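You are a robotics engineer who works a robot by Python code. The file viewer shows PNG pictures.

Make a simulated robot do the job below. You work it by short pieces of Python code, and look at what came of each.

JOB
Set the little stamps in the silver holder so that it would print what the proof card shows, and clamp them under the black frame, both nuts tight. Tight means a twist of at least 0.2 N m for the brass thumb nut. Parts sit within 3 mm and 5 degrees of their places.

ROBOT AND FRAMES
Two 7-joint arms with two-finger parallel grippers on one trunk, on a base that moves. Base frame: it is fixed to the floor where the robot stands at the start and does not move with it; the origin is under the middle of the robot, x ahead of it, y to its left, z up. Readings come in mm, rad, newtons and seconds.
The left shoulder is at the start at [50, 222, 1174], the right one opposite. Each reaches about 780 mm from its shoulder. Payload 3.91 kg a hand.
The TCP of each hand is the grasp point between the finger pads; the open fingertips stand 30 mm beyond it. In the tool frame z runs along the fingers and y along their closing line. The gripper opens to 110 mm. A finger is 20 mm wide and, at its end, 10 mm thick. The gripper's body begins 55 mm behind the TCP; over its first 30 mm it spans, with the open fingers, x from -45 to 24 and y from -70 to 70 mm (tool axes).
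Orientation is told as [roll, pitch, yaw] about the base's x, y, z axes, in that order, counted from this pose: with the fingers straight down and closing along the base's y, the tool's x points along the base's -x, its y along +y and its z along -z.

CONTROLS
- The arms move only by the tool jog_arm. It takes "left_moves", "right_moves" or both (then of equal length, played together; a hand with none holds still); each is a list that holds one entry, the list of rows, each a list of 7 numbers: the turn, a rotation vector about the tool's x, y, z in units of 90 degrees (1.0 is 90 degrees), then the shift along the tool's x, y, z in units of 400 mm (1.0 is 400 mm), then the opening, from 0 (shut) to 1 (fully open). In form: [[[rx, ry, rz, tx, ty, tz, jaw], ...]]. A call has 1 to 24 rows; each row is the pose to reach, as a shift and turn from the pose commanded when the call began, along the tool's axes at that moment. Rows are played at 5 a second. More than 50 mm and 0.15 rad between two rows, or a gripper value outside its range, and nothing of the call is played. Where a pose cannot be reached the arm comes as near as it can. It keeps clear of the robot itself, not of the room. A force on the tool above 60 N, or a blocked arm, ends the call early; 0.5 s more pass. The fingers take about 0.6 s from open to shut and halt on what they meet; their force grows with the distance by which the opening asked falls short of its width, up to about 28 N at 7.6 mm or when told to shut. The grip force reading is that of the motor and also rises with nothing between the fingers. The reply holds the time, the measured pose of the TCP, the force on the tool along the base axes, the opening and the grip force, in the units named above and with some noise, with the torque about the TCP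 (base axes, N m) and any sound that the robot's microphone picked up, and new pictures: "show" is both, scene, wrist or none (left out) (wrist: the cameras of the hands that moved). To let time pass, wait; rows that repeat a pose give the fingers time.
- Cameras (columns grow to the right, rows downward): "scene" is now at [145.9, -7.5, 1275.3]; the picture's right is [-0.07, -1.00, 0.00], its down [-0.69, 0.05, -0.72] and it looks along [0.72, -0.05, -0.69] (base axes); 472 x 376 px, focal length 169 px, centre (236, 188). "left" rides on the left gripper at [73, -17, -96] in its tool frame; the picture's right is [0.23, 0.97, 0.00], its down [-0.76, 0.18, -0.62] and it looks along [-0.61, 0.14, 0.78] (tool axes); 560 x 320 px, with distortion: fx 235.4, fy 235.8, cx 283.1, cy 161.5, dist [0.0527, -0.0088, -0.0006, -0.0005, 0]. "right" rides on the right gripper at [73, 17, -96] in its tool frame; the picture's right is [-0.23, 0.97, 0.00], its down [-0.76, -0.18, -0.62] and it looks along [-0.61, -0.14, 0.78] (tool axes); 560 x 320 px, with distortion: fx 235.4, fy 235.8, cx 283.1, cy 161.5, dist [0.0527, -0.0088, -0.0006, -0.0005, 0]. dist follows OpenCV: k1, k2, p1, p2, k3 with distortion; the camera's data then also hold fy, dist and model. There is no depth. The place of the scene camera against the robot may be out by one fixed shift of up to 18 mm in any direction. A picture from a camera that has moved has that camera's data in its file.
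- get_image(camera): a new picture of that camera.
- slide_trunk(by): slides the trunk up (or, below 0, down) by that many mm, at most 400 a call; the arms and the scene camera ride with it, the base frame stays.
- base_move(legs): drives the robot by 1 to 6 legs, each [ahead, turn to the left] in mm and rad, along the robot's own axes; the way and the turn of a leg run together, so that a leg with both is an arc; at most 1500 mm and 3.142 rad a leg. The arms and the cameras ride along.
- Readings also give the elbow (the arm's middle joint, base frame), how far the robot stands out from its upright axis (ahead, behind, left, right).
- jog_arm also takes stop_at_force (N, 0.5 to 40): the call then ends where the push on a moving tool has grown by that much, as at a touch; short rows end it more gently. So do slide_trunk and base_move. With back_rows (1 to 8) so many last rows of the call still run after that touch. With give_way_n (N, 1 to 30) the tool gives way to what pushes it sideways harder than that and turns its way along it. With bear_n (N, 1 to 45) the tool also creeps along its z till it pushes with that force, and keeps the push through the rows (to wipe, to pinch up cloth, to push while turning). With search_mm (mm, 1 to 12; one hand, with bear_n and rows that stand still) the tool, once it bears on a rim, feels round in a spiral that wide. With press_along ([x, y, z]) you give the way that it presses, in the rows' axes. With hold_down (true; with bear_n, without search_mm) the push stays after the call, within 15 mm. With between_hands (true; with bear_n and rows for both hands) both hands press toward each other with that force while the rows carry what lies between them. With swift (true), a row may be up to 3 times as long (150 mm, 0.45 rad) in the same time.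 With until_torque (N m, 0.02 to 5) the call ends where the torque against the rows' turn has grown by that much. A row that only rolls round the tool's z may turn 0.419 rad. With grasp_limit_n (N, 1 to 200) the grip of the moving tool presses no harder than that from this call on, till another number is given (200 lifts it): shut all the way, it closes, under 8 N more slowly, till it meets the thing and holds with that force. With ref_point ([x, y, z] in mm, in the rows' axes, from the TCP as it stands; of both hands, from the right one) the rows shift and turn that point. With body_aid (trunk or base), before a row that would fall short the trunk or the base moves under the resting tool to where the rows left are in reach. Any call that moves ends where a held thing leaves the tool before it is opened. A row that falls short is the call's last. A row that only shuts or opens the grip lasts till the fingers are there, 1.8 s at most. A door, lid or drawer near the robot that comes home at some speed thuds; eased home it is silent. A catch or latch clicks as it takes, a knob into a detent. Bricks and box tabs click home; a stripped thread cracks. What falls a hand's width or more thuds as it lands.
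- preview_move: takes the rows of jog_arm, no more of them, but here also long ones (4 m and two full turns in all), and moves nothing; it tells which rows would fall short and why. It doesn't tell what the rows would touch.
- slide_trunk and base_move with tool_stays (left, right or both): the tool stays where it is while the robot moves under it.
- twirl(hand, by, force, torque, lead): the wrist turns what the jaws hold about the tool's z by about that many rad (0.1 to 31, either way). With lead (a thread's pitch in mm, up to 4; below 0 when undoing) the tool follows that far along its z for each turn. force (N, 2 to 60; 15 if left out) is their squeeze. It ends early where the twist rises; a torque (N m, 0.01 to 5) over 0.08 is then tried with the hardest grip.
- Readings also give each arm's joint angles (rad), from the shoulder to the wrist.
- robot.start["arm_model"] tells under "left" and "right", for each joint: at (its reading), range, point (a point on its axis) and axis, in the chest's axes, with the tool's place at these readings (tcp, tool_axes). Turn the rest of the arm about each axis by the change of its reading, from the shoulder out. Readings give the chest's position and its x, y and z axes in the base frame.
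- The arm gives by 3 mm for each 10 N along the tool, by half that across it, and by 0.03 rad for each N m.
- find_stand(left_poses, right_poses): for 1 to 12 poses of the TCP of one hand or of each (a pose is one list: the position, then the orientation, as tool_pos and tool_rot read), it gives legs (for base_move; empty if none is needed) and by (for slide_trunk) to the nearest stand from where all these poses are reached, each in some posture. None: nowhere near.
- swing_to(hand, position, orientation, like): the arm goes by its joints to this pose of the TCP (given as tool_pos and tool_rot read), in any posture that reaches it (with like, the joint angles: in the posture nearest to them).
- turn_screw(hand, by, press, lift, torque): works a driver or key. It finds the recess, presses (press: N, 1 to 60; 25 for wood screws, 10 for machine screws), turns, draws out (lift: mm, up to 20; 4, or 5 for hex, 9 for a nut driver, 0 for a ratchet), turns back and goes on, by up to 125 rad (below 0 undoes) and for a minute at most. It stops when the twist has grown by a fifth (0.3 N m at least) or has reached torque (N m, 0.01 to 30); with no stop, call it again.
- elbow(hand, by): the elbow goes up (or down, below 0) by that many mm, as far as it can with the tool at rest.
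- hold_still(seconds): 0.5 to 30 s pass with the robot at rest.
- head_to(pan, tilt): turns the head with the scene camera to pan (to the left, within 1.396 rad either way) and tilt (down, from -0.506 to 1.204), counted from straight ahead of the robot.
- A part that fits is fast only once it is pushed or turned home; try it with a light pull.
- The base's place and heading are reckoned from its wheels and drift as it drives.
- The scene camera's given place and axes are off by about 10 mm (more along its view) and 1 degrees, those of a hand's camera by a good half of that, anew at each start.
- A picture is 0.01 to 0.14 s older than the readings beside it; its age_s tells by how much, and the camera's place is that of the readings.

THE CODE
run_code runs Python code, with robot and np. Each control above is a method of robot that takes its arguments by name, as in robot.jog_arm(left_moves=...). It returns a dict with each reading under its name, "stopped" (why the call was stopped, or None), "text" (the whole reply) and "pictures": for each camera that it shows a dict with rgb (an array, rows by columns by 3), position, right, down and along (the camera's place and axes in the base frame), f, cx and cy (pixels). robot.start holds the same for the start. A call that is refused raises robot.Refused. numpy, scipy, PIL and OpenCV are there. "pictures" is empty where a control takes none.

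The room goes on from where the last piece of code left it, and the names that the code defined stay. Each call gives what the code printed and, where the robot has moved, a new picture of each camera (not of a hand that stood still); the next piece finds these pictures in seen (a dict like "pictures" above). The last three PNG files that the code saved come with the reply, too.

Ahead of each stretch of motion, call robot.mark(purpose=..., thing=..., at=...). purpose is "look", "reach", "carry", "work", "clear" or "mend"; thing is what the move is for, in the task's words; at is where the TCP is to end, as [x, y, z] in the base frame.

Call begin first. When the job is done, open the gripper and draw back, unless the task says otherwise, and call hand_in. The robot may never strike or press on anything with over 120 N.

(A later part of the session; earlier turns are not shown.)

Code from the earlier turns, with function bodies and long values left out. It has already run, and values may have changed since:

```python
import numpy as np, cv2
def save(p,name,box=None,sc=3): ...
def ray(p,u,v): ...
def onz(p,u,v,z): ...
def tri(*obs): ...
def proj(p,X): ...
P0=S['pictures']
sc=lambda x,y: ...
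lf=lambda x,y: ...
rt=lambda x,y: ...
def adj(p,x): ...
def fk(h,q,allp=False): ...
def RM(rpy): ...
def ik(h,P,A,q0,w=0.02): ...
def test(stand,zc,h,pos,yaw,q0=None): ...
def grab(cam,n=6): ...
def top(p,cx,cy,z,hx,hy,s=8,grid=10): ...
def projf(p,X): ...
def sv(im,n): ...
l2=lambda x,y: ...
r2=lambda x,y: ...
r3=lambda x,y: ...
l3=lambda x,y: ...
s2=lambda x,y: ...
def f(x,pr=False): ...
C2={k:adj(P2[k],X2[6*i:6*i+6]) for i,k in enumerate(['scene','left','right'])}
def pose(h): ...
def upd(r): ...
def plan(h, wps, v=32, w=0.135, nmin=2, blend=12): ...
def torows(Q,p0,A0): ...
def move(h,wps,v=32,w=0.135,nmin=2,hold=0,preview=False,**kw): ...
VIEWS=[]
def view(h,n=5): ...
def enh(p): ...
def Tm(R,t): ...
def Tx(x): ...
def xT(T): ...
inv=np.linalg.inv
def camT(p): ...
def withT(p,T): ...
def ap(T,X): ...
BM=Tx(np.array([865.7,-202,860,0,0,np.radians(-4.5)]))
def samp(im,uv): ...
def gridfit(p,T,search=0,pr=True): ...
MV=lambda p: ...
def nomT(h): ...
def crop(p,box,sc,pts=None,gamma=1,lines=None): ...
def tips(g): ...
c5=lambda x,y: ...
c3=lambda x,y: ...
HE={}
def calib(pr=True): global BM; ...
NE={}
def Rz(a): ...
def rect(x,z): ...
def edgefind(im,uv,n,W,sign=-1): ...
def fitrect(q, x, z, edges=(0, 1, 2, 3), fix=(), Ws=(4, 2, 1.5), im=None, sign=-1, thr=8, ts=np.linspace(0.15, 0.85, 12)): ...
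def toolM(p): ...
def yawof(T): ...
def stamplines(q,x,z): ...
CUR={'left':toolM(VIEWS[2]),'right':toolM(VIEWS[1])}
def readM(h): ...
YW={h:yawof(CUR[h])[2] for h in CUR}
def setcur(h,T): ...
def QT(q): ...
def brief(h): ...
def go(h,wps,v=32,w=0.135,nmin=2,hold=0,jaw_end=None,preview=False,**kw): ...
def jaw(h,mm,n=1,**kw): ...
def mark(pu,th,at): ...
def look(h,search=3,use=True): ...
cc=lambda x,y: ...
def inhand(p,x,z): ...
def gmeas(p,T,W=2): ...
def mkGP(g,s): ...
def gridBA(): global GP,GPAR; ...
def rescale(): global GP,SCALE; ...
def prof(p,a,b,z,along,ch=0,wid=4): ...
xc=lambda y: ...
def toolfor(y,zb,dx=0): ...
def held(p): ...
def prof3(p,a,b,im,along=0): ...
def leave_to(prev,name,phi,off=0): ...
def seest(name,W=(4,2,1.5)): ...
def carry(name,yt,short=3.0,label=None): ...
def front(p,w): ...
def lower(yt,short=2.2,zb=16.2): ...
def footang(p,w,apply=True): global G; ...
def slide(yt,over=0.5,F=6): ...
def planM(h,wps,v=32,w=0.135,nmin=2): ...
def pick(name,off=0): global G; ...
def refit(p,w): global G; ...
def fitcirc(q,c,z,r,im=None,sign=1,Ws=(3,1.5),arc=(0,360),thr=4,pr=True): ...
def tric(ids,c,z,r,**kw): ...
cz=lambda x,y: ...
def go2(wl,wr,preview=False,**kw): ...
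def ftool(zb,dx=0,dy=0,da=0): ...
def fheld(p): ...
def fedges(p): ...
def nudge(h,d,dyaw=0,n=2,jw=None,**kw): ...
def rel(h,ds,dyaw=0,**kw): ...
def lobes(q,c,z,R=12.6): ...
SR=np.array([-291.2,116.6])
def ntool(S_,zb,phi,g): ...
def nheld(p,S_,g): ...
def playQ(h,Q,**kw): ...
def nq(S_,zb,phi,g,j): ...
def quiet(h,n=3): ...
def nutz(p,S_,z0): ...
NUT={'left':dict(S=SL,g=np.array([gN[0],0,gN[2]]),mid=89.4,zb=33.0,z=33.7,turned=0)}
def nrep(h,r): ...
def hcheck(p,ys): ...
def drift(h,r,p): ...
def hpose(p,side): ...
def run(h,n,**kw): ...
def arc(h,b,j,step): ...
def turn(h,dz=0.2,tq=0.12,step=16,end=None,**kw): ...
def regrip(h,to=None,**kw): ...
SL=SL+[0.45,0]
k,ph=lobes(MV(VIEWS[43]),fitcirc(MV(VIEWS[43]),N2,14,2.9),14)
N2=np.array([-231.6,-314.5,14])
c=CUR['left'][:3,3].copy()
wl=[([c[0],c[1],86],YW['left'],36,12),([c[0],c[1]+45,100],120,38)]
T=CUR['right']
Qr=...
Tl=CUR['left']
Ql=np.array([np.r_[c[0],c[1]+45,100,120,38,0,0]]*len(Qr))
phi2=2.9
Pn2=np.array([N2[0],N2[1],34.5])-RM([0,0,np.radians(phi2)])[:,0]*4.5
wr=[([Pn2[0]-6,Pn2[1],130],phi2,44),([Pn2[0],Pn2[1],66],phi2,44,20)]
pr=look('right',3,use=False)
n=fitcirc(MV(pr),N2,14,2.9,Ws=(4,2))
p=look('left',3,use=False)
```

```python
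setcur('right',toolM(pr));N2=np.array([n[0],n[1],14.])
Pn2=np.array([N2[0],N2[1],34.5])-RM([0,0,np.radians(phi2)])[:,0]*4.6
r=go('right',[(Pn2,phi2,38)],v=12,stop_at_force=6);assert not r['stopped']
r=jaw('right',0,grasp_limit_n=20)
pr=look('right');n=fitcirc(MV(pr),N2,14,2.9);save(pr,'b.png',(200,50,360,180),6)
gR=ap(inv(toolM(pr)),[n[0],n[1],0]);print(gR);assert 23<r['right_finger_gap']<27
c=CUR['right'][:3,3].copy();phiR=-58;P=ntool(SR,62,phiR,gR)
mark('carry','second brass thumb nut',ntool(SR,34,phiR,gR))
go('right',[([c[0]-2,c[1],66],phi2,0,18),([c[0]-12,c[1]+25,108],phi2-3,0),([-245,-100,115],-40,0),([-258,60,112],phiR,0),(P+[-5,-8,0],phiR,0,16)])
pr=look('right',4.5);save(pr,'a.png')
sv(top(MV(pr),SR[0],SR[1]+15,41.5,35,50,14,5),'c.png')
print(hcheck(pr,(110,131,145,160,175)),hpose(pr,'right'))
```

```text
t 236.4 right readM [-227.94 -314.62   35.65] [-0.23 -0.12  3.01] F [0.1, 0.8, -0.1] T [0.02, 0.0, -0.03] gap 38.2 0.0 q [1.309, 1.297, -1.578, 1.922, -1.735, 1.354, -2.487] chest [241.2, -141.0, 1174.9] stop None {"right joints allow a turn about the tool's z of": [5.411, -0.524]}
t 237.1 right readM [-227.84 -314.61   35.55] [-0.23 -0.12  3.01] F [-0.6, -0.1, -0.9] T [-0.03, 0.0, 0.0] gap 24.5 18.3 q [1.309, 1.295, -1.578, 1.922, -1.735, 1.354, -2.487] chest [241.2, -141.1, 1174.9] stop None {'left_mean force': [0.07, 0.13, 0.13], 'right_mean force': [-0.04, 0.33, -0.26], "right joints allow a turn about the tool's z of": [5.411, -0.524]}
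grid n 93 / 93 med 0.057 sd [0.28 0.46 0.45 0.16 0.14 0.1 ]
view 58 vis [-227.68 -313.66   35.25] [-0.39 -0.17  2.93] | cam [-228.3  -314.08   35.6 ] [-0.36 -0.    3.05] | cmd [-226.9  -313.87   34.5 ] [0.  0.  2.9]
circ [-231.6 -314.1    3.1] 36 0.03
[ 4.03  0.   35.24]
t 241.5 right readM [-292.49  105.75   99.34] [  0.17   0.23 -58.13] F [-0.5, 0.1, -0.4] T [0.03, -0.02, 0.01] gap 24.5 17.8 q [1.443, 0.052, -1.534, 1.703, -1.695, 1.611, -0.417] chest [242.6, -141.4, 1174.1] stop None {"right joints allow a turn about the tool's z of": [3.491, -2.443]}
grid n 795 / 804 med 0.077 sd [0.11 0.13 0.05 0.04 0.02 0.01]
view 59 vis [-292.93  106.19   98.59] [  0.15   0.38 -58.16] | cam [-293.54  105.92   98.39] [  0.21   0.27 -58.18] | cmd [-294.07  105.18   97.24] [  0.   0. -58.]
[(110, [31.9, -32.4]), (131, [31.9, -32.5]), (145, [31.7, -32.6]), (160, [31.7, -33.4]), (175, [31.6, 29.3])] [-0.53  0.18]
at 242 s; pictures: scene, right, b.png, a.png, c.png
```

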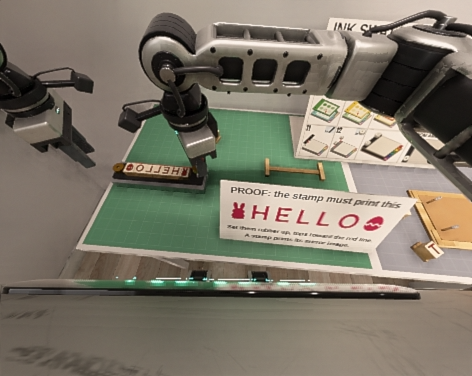

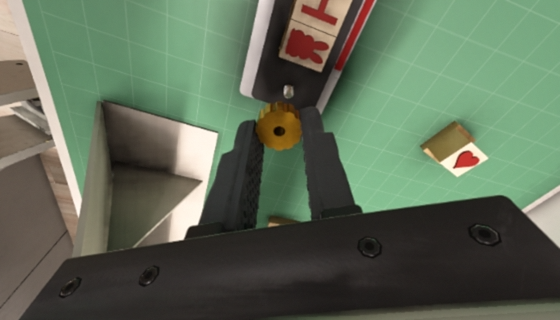

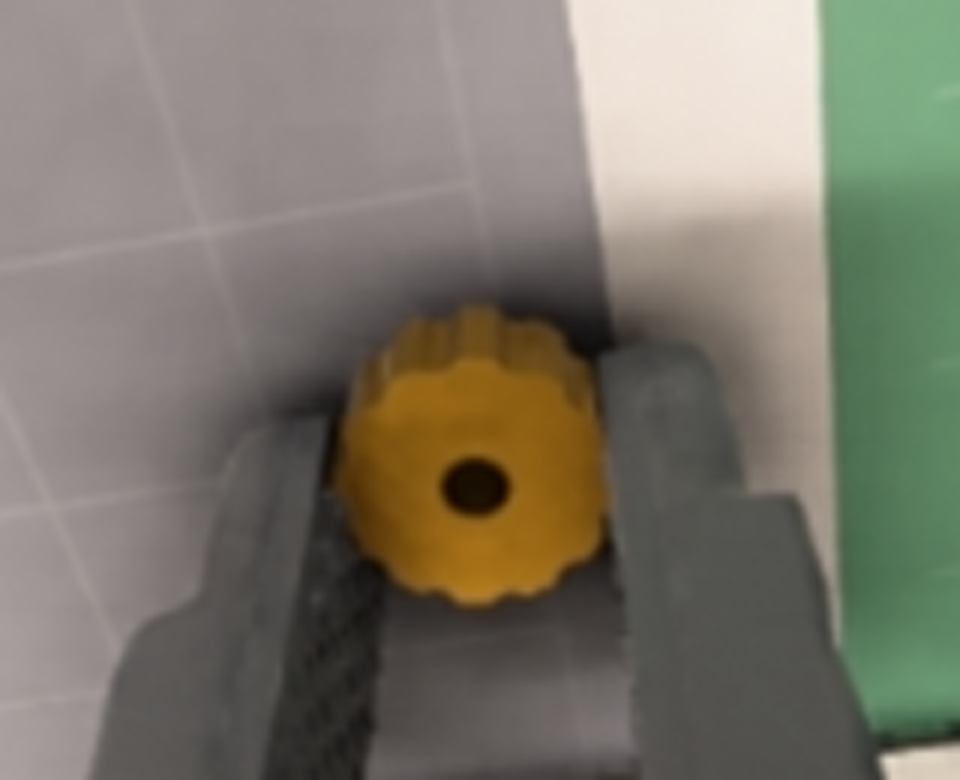

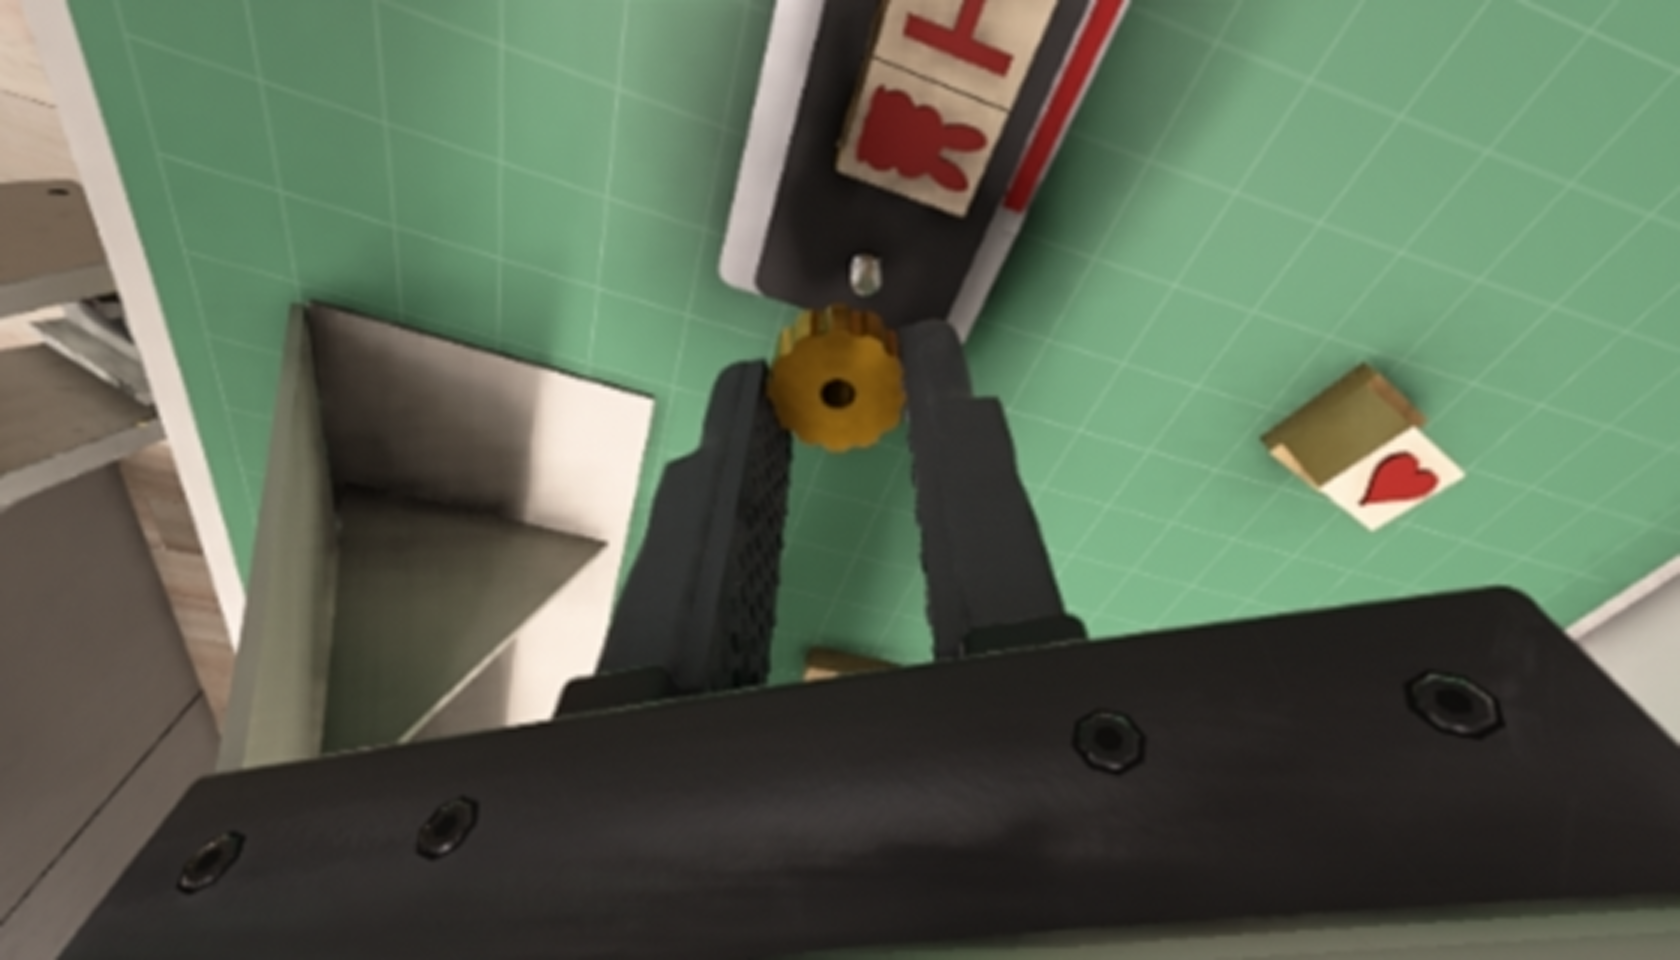

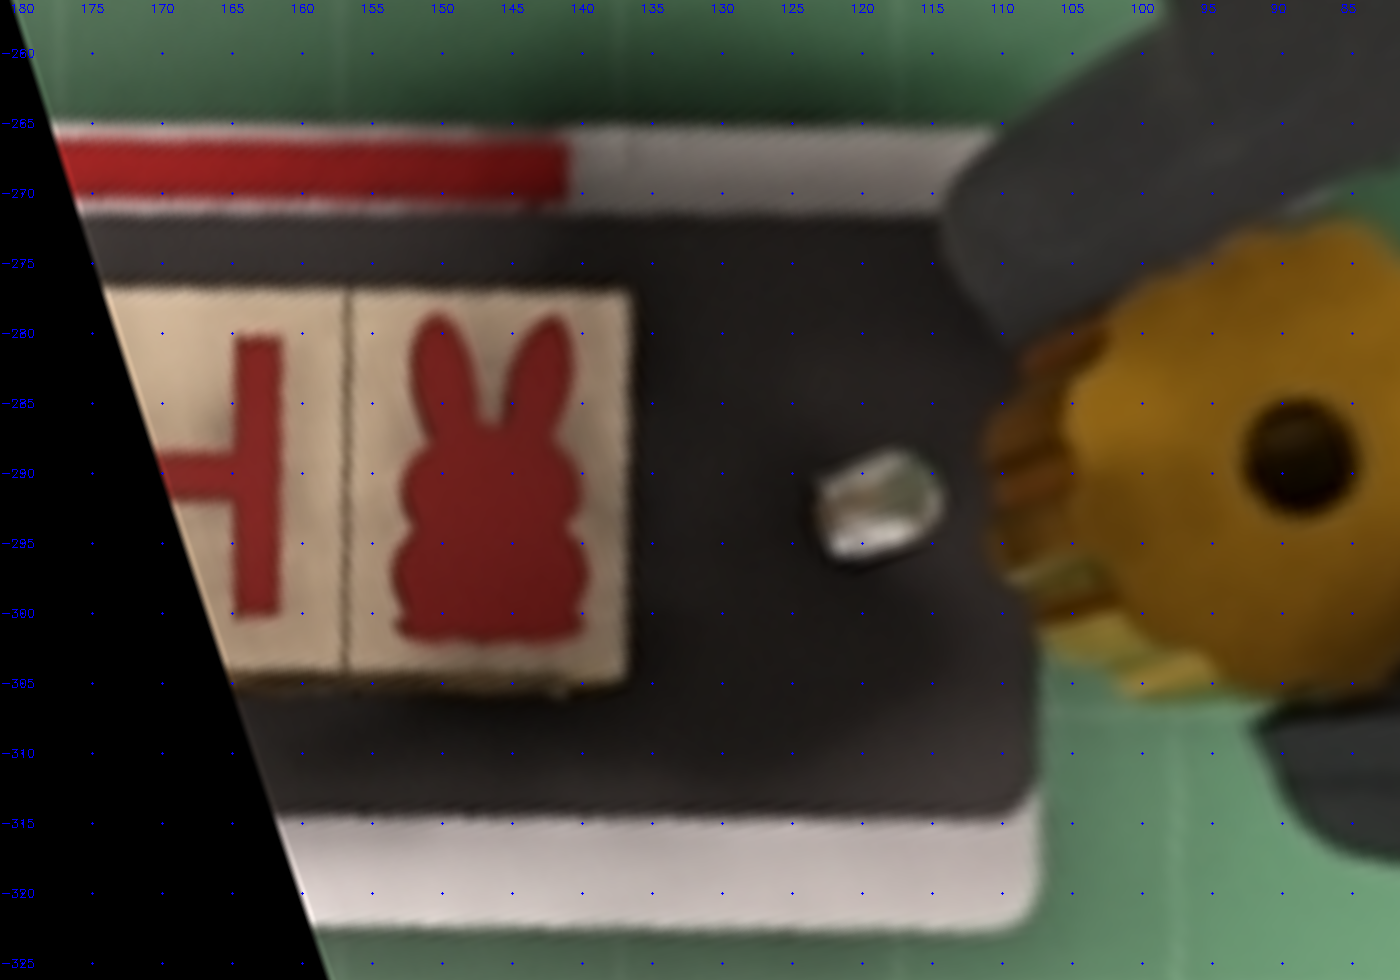

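```python
def frameh(p,ys):
    o=p['M'][:3,3];out=[]
    for y in ys:
        a=[e for e in prof(p,(xc(y)+25.5,y),(xc(y)+19,y),29.5,0,0,2) if e[1]<-12];b=[e for e in prof(p,(xc(y)-19,y),(xc(y)-27,y),29.5,0,0,2) if e[1]>12]
        out.append((y,[round(e[0]-xc(y),2) for e in a+b]))
    print('cam',o,out)
frameh(pr,(118,130,150))
S2=SR+[-0.3,0.2]
go('right',[(ntool(S2,53,phiR,gR),phiR,0,10),(ntool(S2,44.5,phiR,gR),phiR,0,5)])
pr=look('right');c=nheld(pr,S2,gR)
d=(S2-c[:2])*0.8
r=rel('right',[[d[0],d[1],-z] for z in (0.3,1,2,3.2,4.6,6,7.4,8.8,10,11,12,13,14)],stop_at_force=4)
pr=look('right');c=nheld(pr,S2,gR);save(pr,'a.png',(170,0,400,200),5);frameh(pr,(132,150,165))
```

```text
cam [-314.47  175.28  189.72] [(118, [23.12, -23.68]), (130, [23.09, -23.71]), (150, [24.98, 22.78, -23.82])]
t 242.9 right readM [-290.28  111.12   80.54] [ -0.17  -0.29 -58.07] F [-0.2, -0.2, 0.3] T [0.01, -0.01, -0.01] gap 24.5 17.7 q [1.417, 0.028, -1.567, 1.66, -1.723, 1.587, -0.435] chest [242.6, -141.4, 1174.1] stop None {"right joints allow a turn about the tool's z of": [3.491, -2.443]}
grid n 708 / 717 med 0.071 sd [0.09 0.12 0.04 0.03 0.02 0.01]
view 60 vis [-290.03  111.98   80.26] [ -0.1   -0.05 -58.16] | cam [-288.9   112.47   80.7 ] [ -0.02  -0.17 -58.17] | cmd [-289.37  113.38   79.74] [  0.   0. -58.]
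nut [-0.7  -1.45] z 45.02 seen [-0.76 -1.55] 3.09
t 245.8 right readM [-289.62  112.98   69.54] [ -0.17  -0.23 -58.07] F [-0.3, 0.8, -1.1] T [0.0, 0.02, 0.0] gap 24.5 17.5 q [1.4, 0.024, -1.587, 1.646, -1.742, 1.567, -0.442] chest [242.6, -141.3, 1174.1] stop stopped in row 12 (right hand): the force on the tool changed by as much as was asked; the commanded pose now lies on the row's line, as far along as the tool got {"right joints allow a turn about the tool's z of": [3.665, -2.443], 'stopped in row 12 (right hand)': "the force on the tool changed by as much as was asked; the commanded pose now lies on the row's line, as far along as the tool got"}
grid n 636 / 643 med 0.071 sd [0.09 0.12 0.04 0.04 0.02 0.01]
view 61 vis [-289.31  113.23   69.02] [ -0.13   0.04 -58.17] | cam [-288.15  112.96   67.57] [ -0.04  -0.14 -58.15] | cmd [-289.62  112.98   69.54] [ -0.17  -0.23 -58.07]
nut [-0.01 -0.17] z 33.78 seen [-0.08 -0.15] 3.15
cam [-310.75  183.02  159.62] [(132, [22.87, -24.03]), (150, [22.78, -24.12]), (165, [24.42, 22.62, -24.08])]
at 246 s; pictures: scene, right, a.png
```

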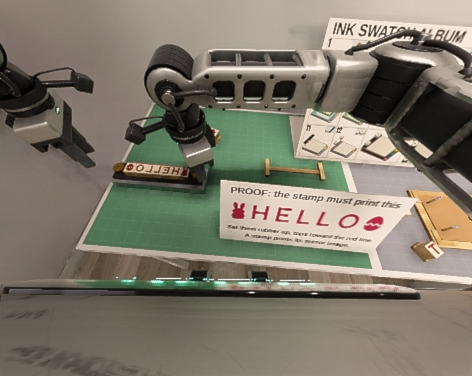

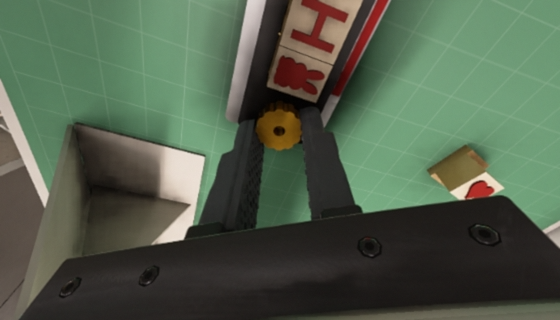

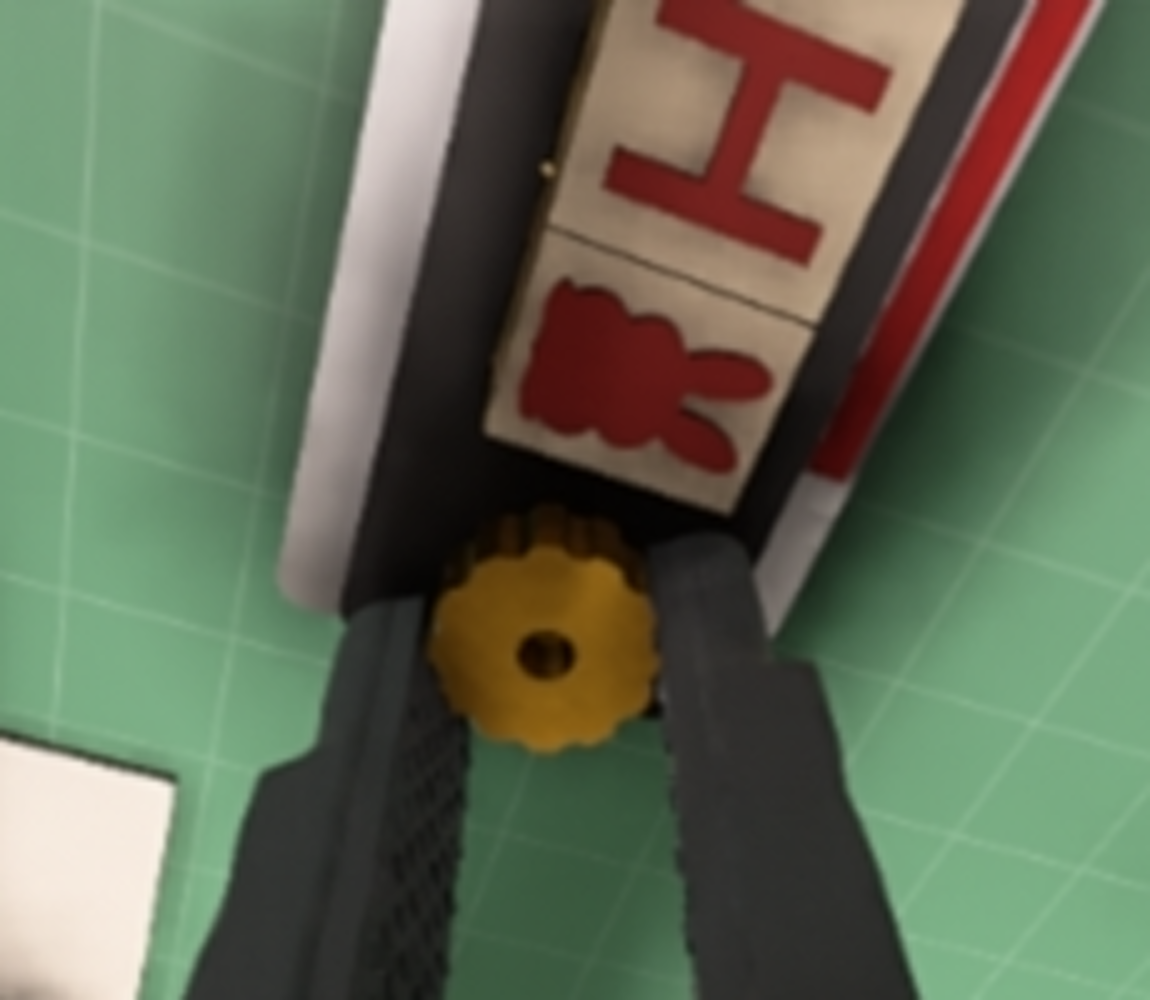

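```python
v=MV(VIEWS[59]);a=onz(v,*c3(655,400),2);b=onz(v,*c3(292,305),2);print(a,b)
def ony(p,u,v_,y): o,d=ray(p,u,v_);return o+d*(y-o[1])/d[1]
print('edge',ony(v,*c3(218,770),a[1]))
Sm=withT(C2['scene'],inv(BM)@camT(C2['scene']));print('top corner',ony(Sm,*s2(723,478)[1:],a[1]))
print(ony(withT(P0['right'],inv(BM)@camT(P0['right'])@inv(NE['right'])@HE['right']),*rt(1110,440)[1:],a[1]))
```

```text
[-334.91   45.63    2.  ] [-432.94   44.51    2.  ]
edge [-373.52   45.63  129.02]
top corner [-369.93   45.63  141.66]
[-367.27   45.63  144.68]
at 246 s; pictures: none, as the robot has not moved
```

```python
def hpose(p,side):
    ys=(270,285,298) if side=='left' else (133,145,160,170)
    v=[np.mean(e) for y,e in hcheck(p,ys) if len(e)==2 and abs(e[0]-e[1]-64.5)<0.8];dx=np.mean(v) if v else HP[side][0]
    im=p['rgb'].astype(np.float32);y0=292.15 if side=='left' else 136.55
    e=prof3(p,[xc(y0)+dx+29.2,y0-5,23],[xc(y0)+dx+29.2,y0+5,23],im[...,0]-im[...,1],1)
    dy=max(e,key=lambda a:abs(a[1]))[0]-y0 if e else HP[side][1]
    if abs(dy-HP[side][1])>1.2: print('dy?',dy);dy=HP[side][1]
    HP[side]=np.array([dx,dy]);return HP[side]
HP={'left':np.array([-1.2,0.2]),'right':np.array([-0.3,0.2])}
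print(hpose(pr,'right'))
NUT['right']=dict(S=S2,g=np.array([gR[0],0,gR[2]]),mid=-90.5,zb=33.1,z=33.7,turned=0)
mark('work','second brass thumb nut',ntool(S2,29.4,-90.5,gR))
r=turn('right',end=-125.5);pr=nrep('right',r);print(hpose(pr,'right'))
NUT['right']['g'][0]=4.6
if not r['stopped']:
    drift('right',r,pr)
    r=regrip('right',grasp_limit_n=12)
    r=turn('right');pr=nrep('right',r);drift('right',r,pr);print(hpose(pr,'right'))
save(pr,'a.png',(170,0,400,200),5)
```

```text
[-0.53  0.08]
t 247.2 turned 67 nut z 33.75 tool err [ 0.06 -0.4   0.58] yaw -125.0 F [-1.3, 1.1, 2.4] T [0.0, 0.03, 0.04] gap 24.5 None []
[-0.53 -0.08]
t 251.4 turned 141 nut z 33.36 tool err [-0.27 -0.74  0.09] yaw -127.1 F [-1.8, -1.6, -0.8] T [-0.05, 0.03, 0.03] gap 24.4 None []
[-0.53  0.13]
at 251 s; pictures: scene, right, a.png
```

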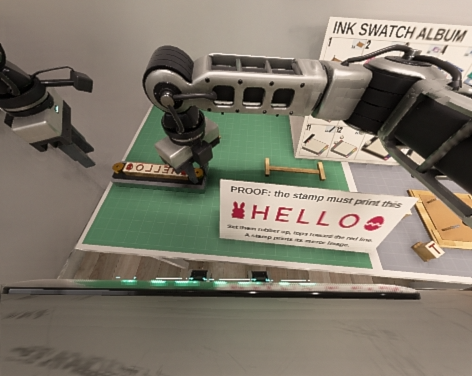

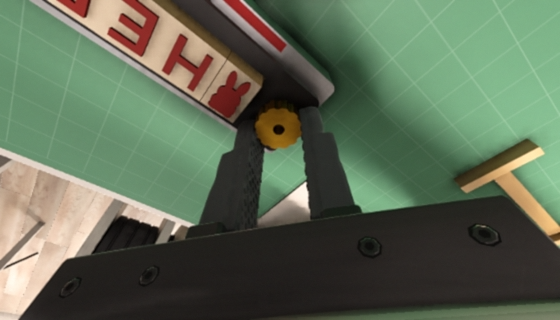

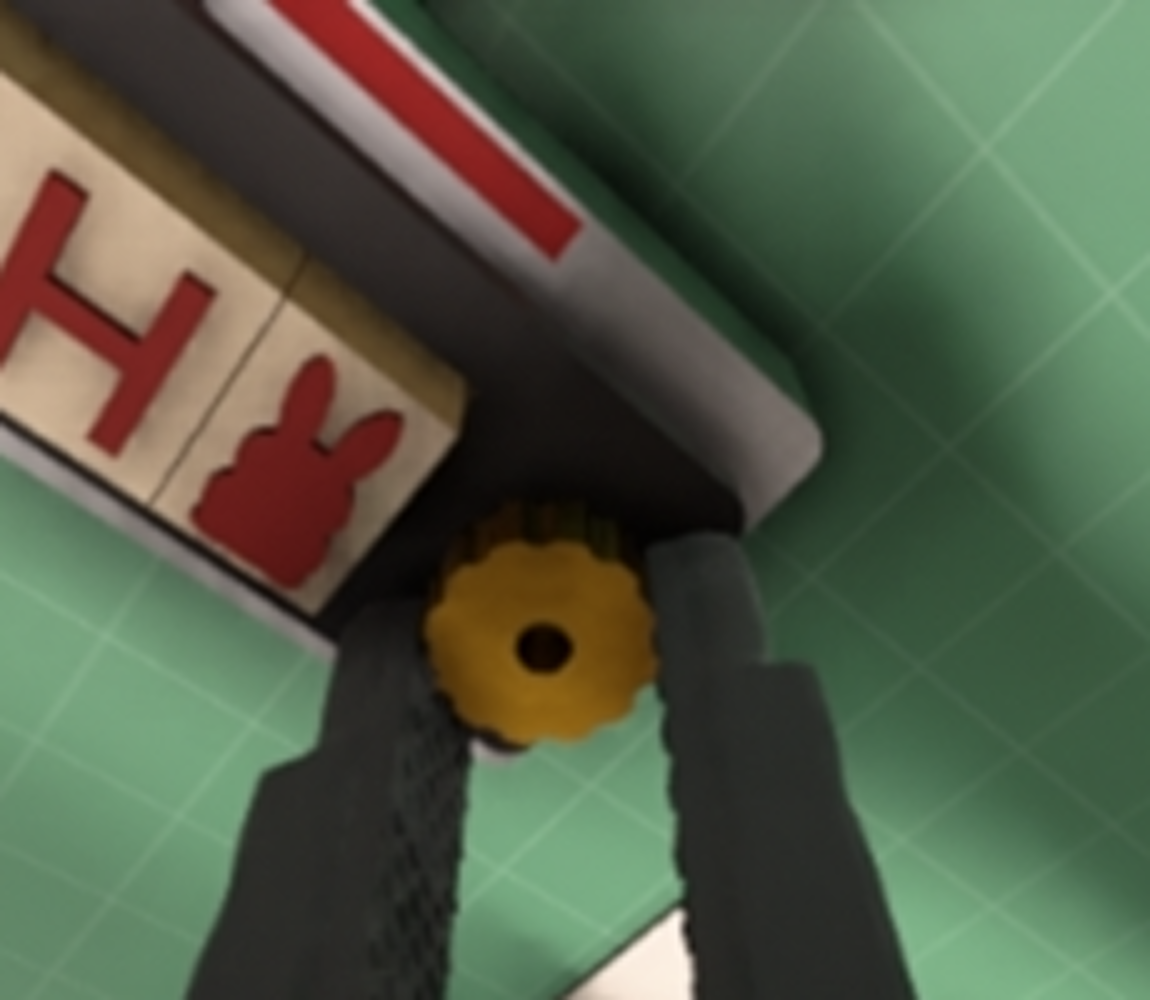

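```python
def fside(p):
    im=p['rgb'][...,0].astype(np.float32)
    for y in (150,175): print(' frame side',y,prof3(p,[xc(y)+22.3,y,20],[xc(y)+22.3,y,35],im*2,2))
fside(pr)
SR=SR+[0.15,0]
r=run('right',11);fside(NUT['right']['p'])
```

```text
frame side 150 [(27.73, -49)]
 frame side 175 [(26.87, -50), (33.29, 8)]
t 255.8 turned 215 nut z 32.76 tool err [ 0.38 -0.18  0.27] yaw -127.1 F [1.4, 0.2, 2.9] T [0.01, 0.01, 0.04] gap 24.8 None []
   holder [-0.53  0.13]
t 260.1 turned 289 nut z 32.19 tool err [ 0.94  0.51 -0.39] yaw -127.4 F [1.3, 0.6, 0.0] T [0.0, 0.02, 0.06] gap 24.1 None []
   holder [-0.53  0.13]
t 264.6 turned 363 nut z 32.27 tool err [0.45 0.1  0.31] yaw -127.5 F [3.4, 0.6, 1.4] T [0.01, -0.09, 0.02] gap 25.0 None []
   holder [-0.53 -0.03]
t 268.9 turned 437 nut z 31.92 tool err [0.51 0.24 0.59] yaw -127.0 F [1.1, 1.9, 1.8] T [-0.02, -0.03, 0.02] gap 24.3 None []
   holder [-0.53 -0.08]
t 273.3 turned 511 nut z 31.74 tool err [0.63 0.62 0.11] yaw -127.6 F [3.4, 0.6, 1.2] T [0.09, -0.03, 0.02] gap 24.2 None []
   holder [-0.53 -0.08]
t 277.3 turned 585 nut z 31.61 tool err [-0.4  -0.97  0.09] yaw -127.3 F [-2.3, -2.0, 0.6] T [-0.08, 0.02, 0.05] gap 25.0 None []
   holder [-0.53 -0.23]
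t 282.3 turned 659 nut z 31.56 tool err [0.18 0.11 0.2 ] yaw -127.0 F [0.3, 0.5, 0.2] T [-0.02, 0.01, 0.07] gap 24.4 None []
   holder [-0.53 -0.13]
t 286.5 turned 733 nut z 31.46 tool err [-0.04 -0.07  0.74] yaw -127.1 F [-1.8, -1.5, 0.9] T [-0.01, 0.01, 0.03] gap 24.8 None []
   holder [-0.53 -0.28]
t 290.9 turned 807 nut z 31.34 tool err [-0.27 -0.12  0.13] yaw -127.1 F [-0.3, -0.3, -1.0] T [-0.04, -0.03, 0.02] gap 24.3 None []
   holder [-0.53 -0.33]
t 295.5 turned 881 nut z 31.04 tool err [-0.31 -0.15 -0.55] yaw -127.3 F [-1.8, 0.7, 0.1] T [0.0, 0.03, 0.05] gap 24.8 None []
   holder [-0.53 -0.38]
t 300.5 turned 955 nut z 30.73 tool err [-0.41 -0.11  0.28] yaw -127.3 F [-0.5, -2.1, 0.4] T [-0.01, 0.0, 0.01] gap 24.5 None []
   holder [-0.53 -0.23]
 frame side 150 [(28.48, -56), (33.34, 12)]
 frame side 175 [(28.23, -62), (33.19, 14)]
at 301 s; pictures: scene, a.png
```

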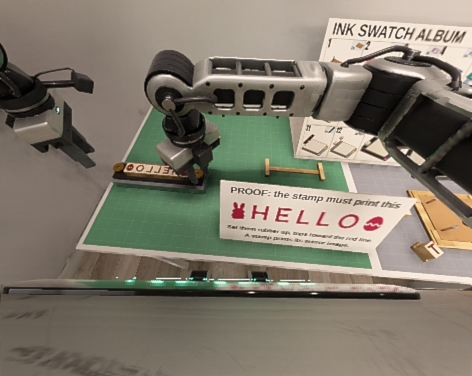

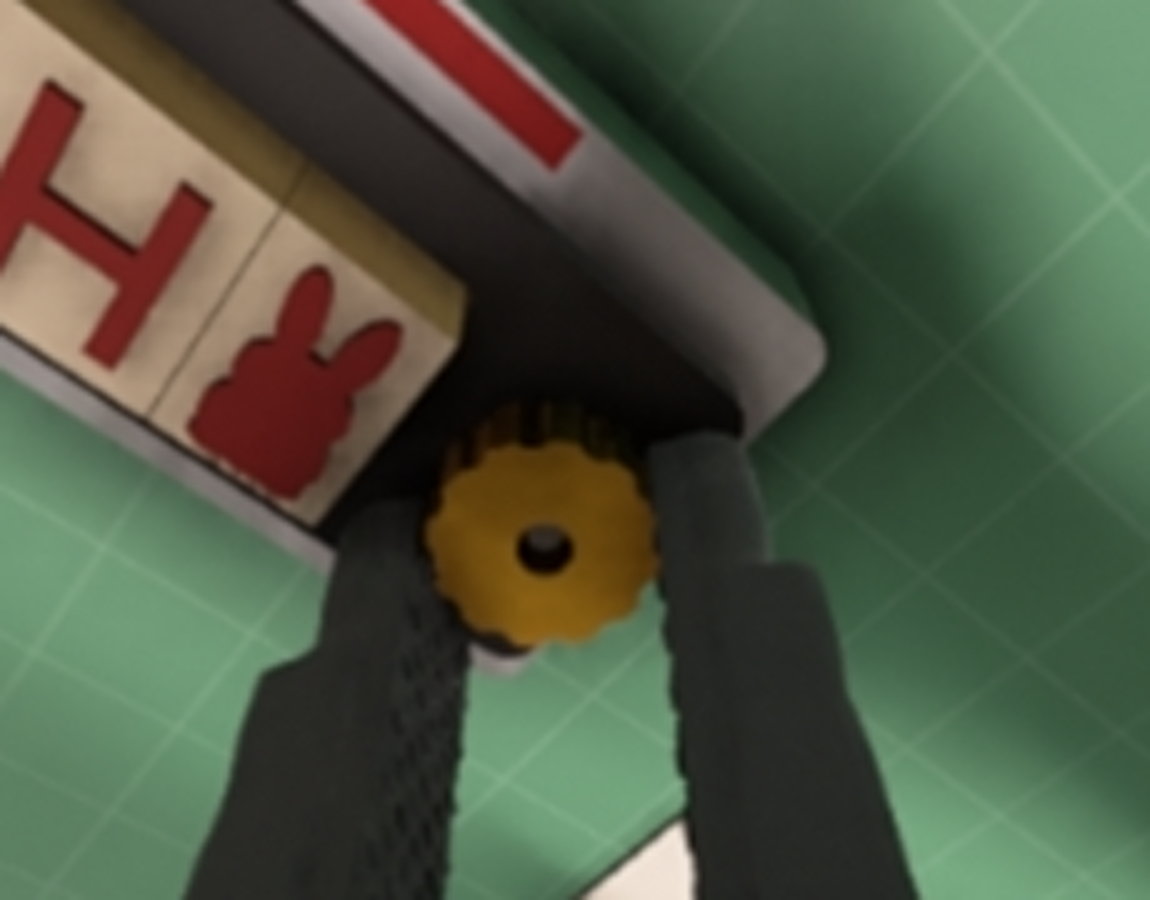

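```python
_hp=hpose
def hpose(p,side):
    ys=(270,285) if side=='left' else (145,160,175);im=p['rgb'].astype(np.float32);v=[]
    for y in ys:
        e=prof3(p,[xc(y)+35,y,23],[xc(y)+22,y,23],im[...,0]-im[...,1],0)
        a=[k for k in e if k[1]>20];b=[k for k in e if k[1]<-20]
        if a and b: v.append((max(a,key=lambda k:k[1])[0]+min(b,key=lambda k:k[1])[0])/2-xc(y)-28.45)
    if v: HP[side][0]=np.median(v)
    return _hp(p,side)
print(hpose(NUT['right']['p'],'right'))
NUT['right']['S']=SR+HP['right']
r=run('right',9,step=12);fside(NUT['right']['p'])
```

```text
[-0.73 -0.23]
t 305.9 turned 1029 nut z 30.55 tool err [-0.01 -0.1   0.22] yaw -127.1 F [0.6, 1.4, -0.9] T [0.03, -0.04, 0.06] gap 24.0 None []
   holder [-0.74 -0.33]
t 311.7 turned 1103 nut z 29.71 tool err [ 0.27 -0.02 -0.83] yaw -127.2 F [-1.5, 0.4, 0.5] T [-0.06, 0.0, 0.06] gap 24.9 None []
   holder [-0.45 -0.08]
t 317.1 turned 1177 nut z 29.65 tool err [ 0.65  0.44 -0.48] yaw -127.1 F [1.0, 1.3, 0.1] T [0.02, -0.01, 0.01] gap 24.2 None []
   holder [-0.21 -0.28]
t 323.0 turned 1251 nut z 30.06 tool err [-0.02  0.34  0.52] yaw -126.9 F [-0.6, 0.7, 0.5] T [0.02, 0.01, 0.09] gap 23.8 None []
   holder [-0.51 -0.33]
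t 327.8 turned 1325 nut z 29.85 tool err [-0.28  0.08 -0.33] yaw -126.9 F [0.3, -0.5, -0.6] T [-0.02, 0.03, 0.13] gap 24.1 None []
   holder [-0.8  -0.33]
 frame side 150 [(27.98, -54), (32.39, 11)]
 frame side 175 [(27.93, -71), (32.99, 15)]
at 328 s; pictures: scene, a.png
```

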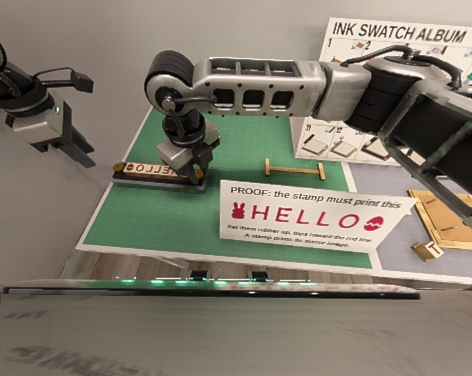

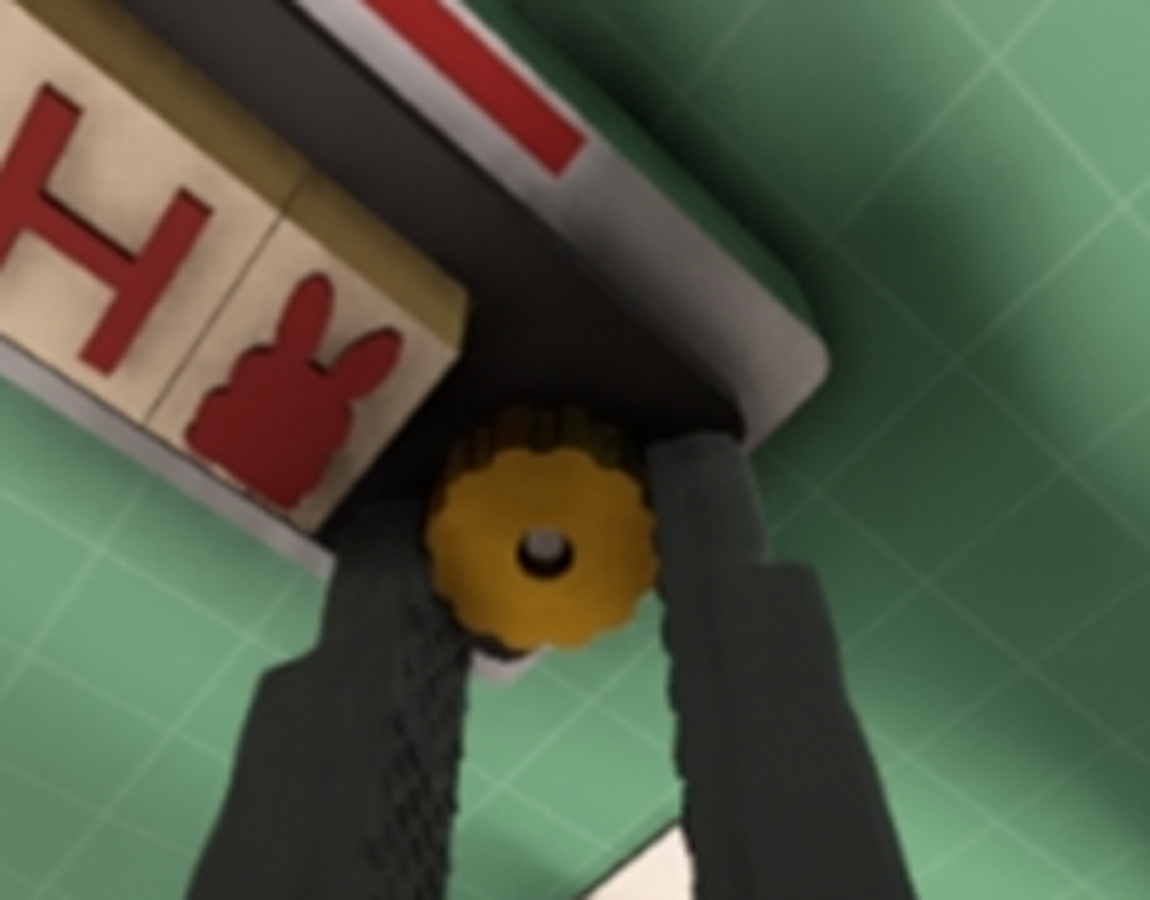

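```python
pr=quiet('right',10);p=quiet('left',10)
print(pr['M'][:3,3],p['M'][:3,3])
for y in (110,120,130,140,150,165,180):
    print(y,[(round(a-xc(y),2),g) for a,g in prof(pr,(xc(y)+35,y),(xc(y)+18,y),29.5,0,0,2)],[(round(a-xc(y),2),g) for a,g in prof(pr,(xc(y)-18,y),(xc(y)-33,y),29.5,0,0,2)])
sv(crop(pr,(130,0,400,180),6,gamma=0.6),'a.png')
a=np.hstack([top(MV(p),-290,305,29.5,40,35,11,5),top(MV(pr),-290,135,29.5,40,40,11,5)]);sv((255*(a/255.)**0.7).astype(np.uint8),'b.png')
save(grab('scene',10),'c.png',(100,140,220,205),12)
```

```text
[-237.57  158.38  154.94] [-237.84  302.46  207.94]
110 [(34.6, 11), (32.5, 77), (26.0, -12), (22.8, -25), (21.3, -19)] [(-22.0, -34), (-24.5, 17), (-26.3, -11)]
120 [(32.49, 54), (25.79, -12), (22.89, -15), (21.39, -10)] [(-20.31, -9), (-24.31, -4), (-26.41, 2)]
130 [(32.49, 55), (28.49, -6), (25.99, -13), (22.79, -16), (21.29, -6)] [(-24.81, 31), (-28.71, -5), (-31.11, 6)]
140 [(33.68, 7), (32.38, 118), (31.28, -57), (30.38, 19), (27.48, -21), (26.58, 41), (25.68, -21), (24.48, -12), (22.68, -75), (21.58, 6)] [(-21.62, -3), (-22.92, 11), (-23.92, -25), (-24.92, 57), (-28.72, -26)]
150 [(33.88, 7), (32.38, 167), (31.18, -82), (30.38, 19), (27.38, -25), (26.58, 63), (25.58, -21), (22.68, -108), (21.48, 25), (20.28, -2)] [(-21.92, -7), (-23.12, 35), (-24.12, -51), (-25.12, 46), (-28.62, -27)]
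165 [(32.32, 88), (31.22, -77), (30.42, 19), (27.42, -26), (26.62, 81), (25.72, -22), (24.42, -11), (22.72, -153), (21.52, 34)] [(-20.28, -7), (-21.58, 53), (-24.08, -89), (-25.08, 49), (-28.68, -47)]
180 [(33.86, -15)] [(-20.34, -3), (-21.54, 43), (-24.14, -105), (-25.14, 72), (-26.24, -3), (-28.74, -59)]
at 328 s; pictures: a.png, b.png, c.png
```

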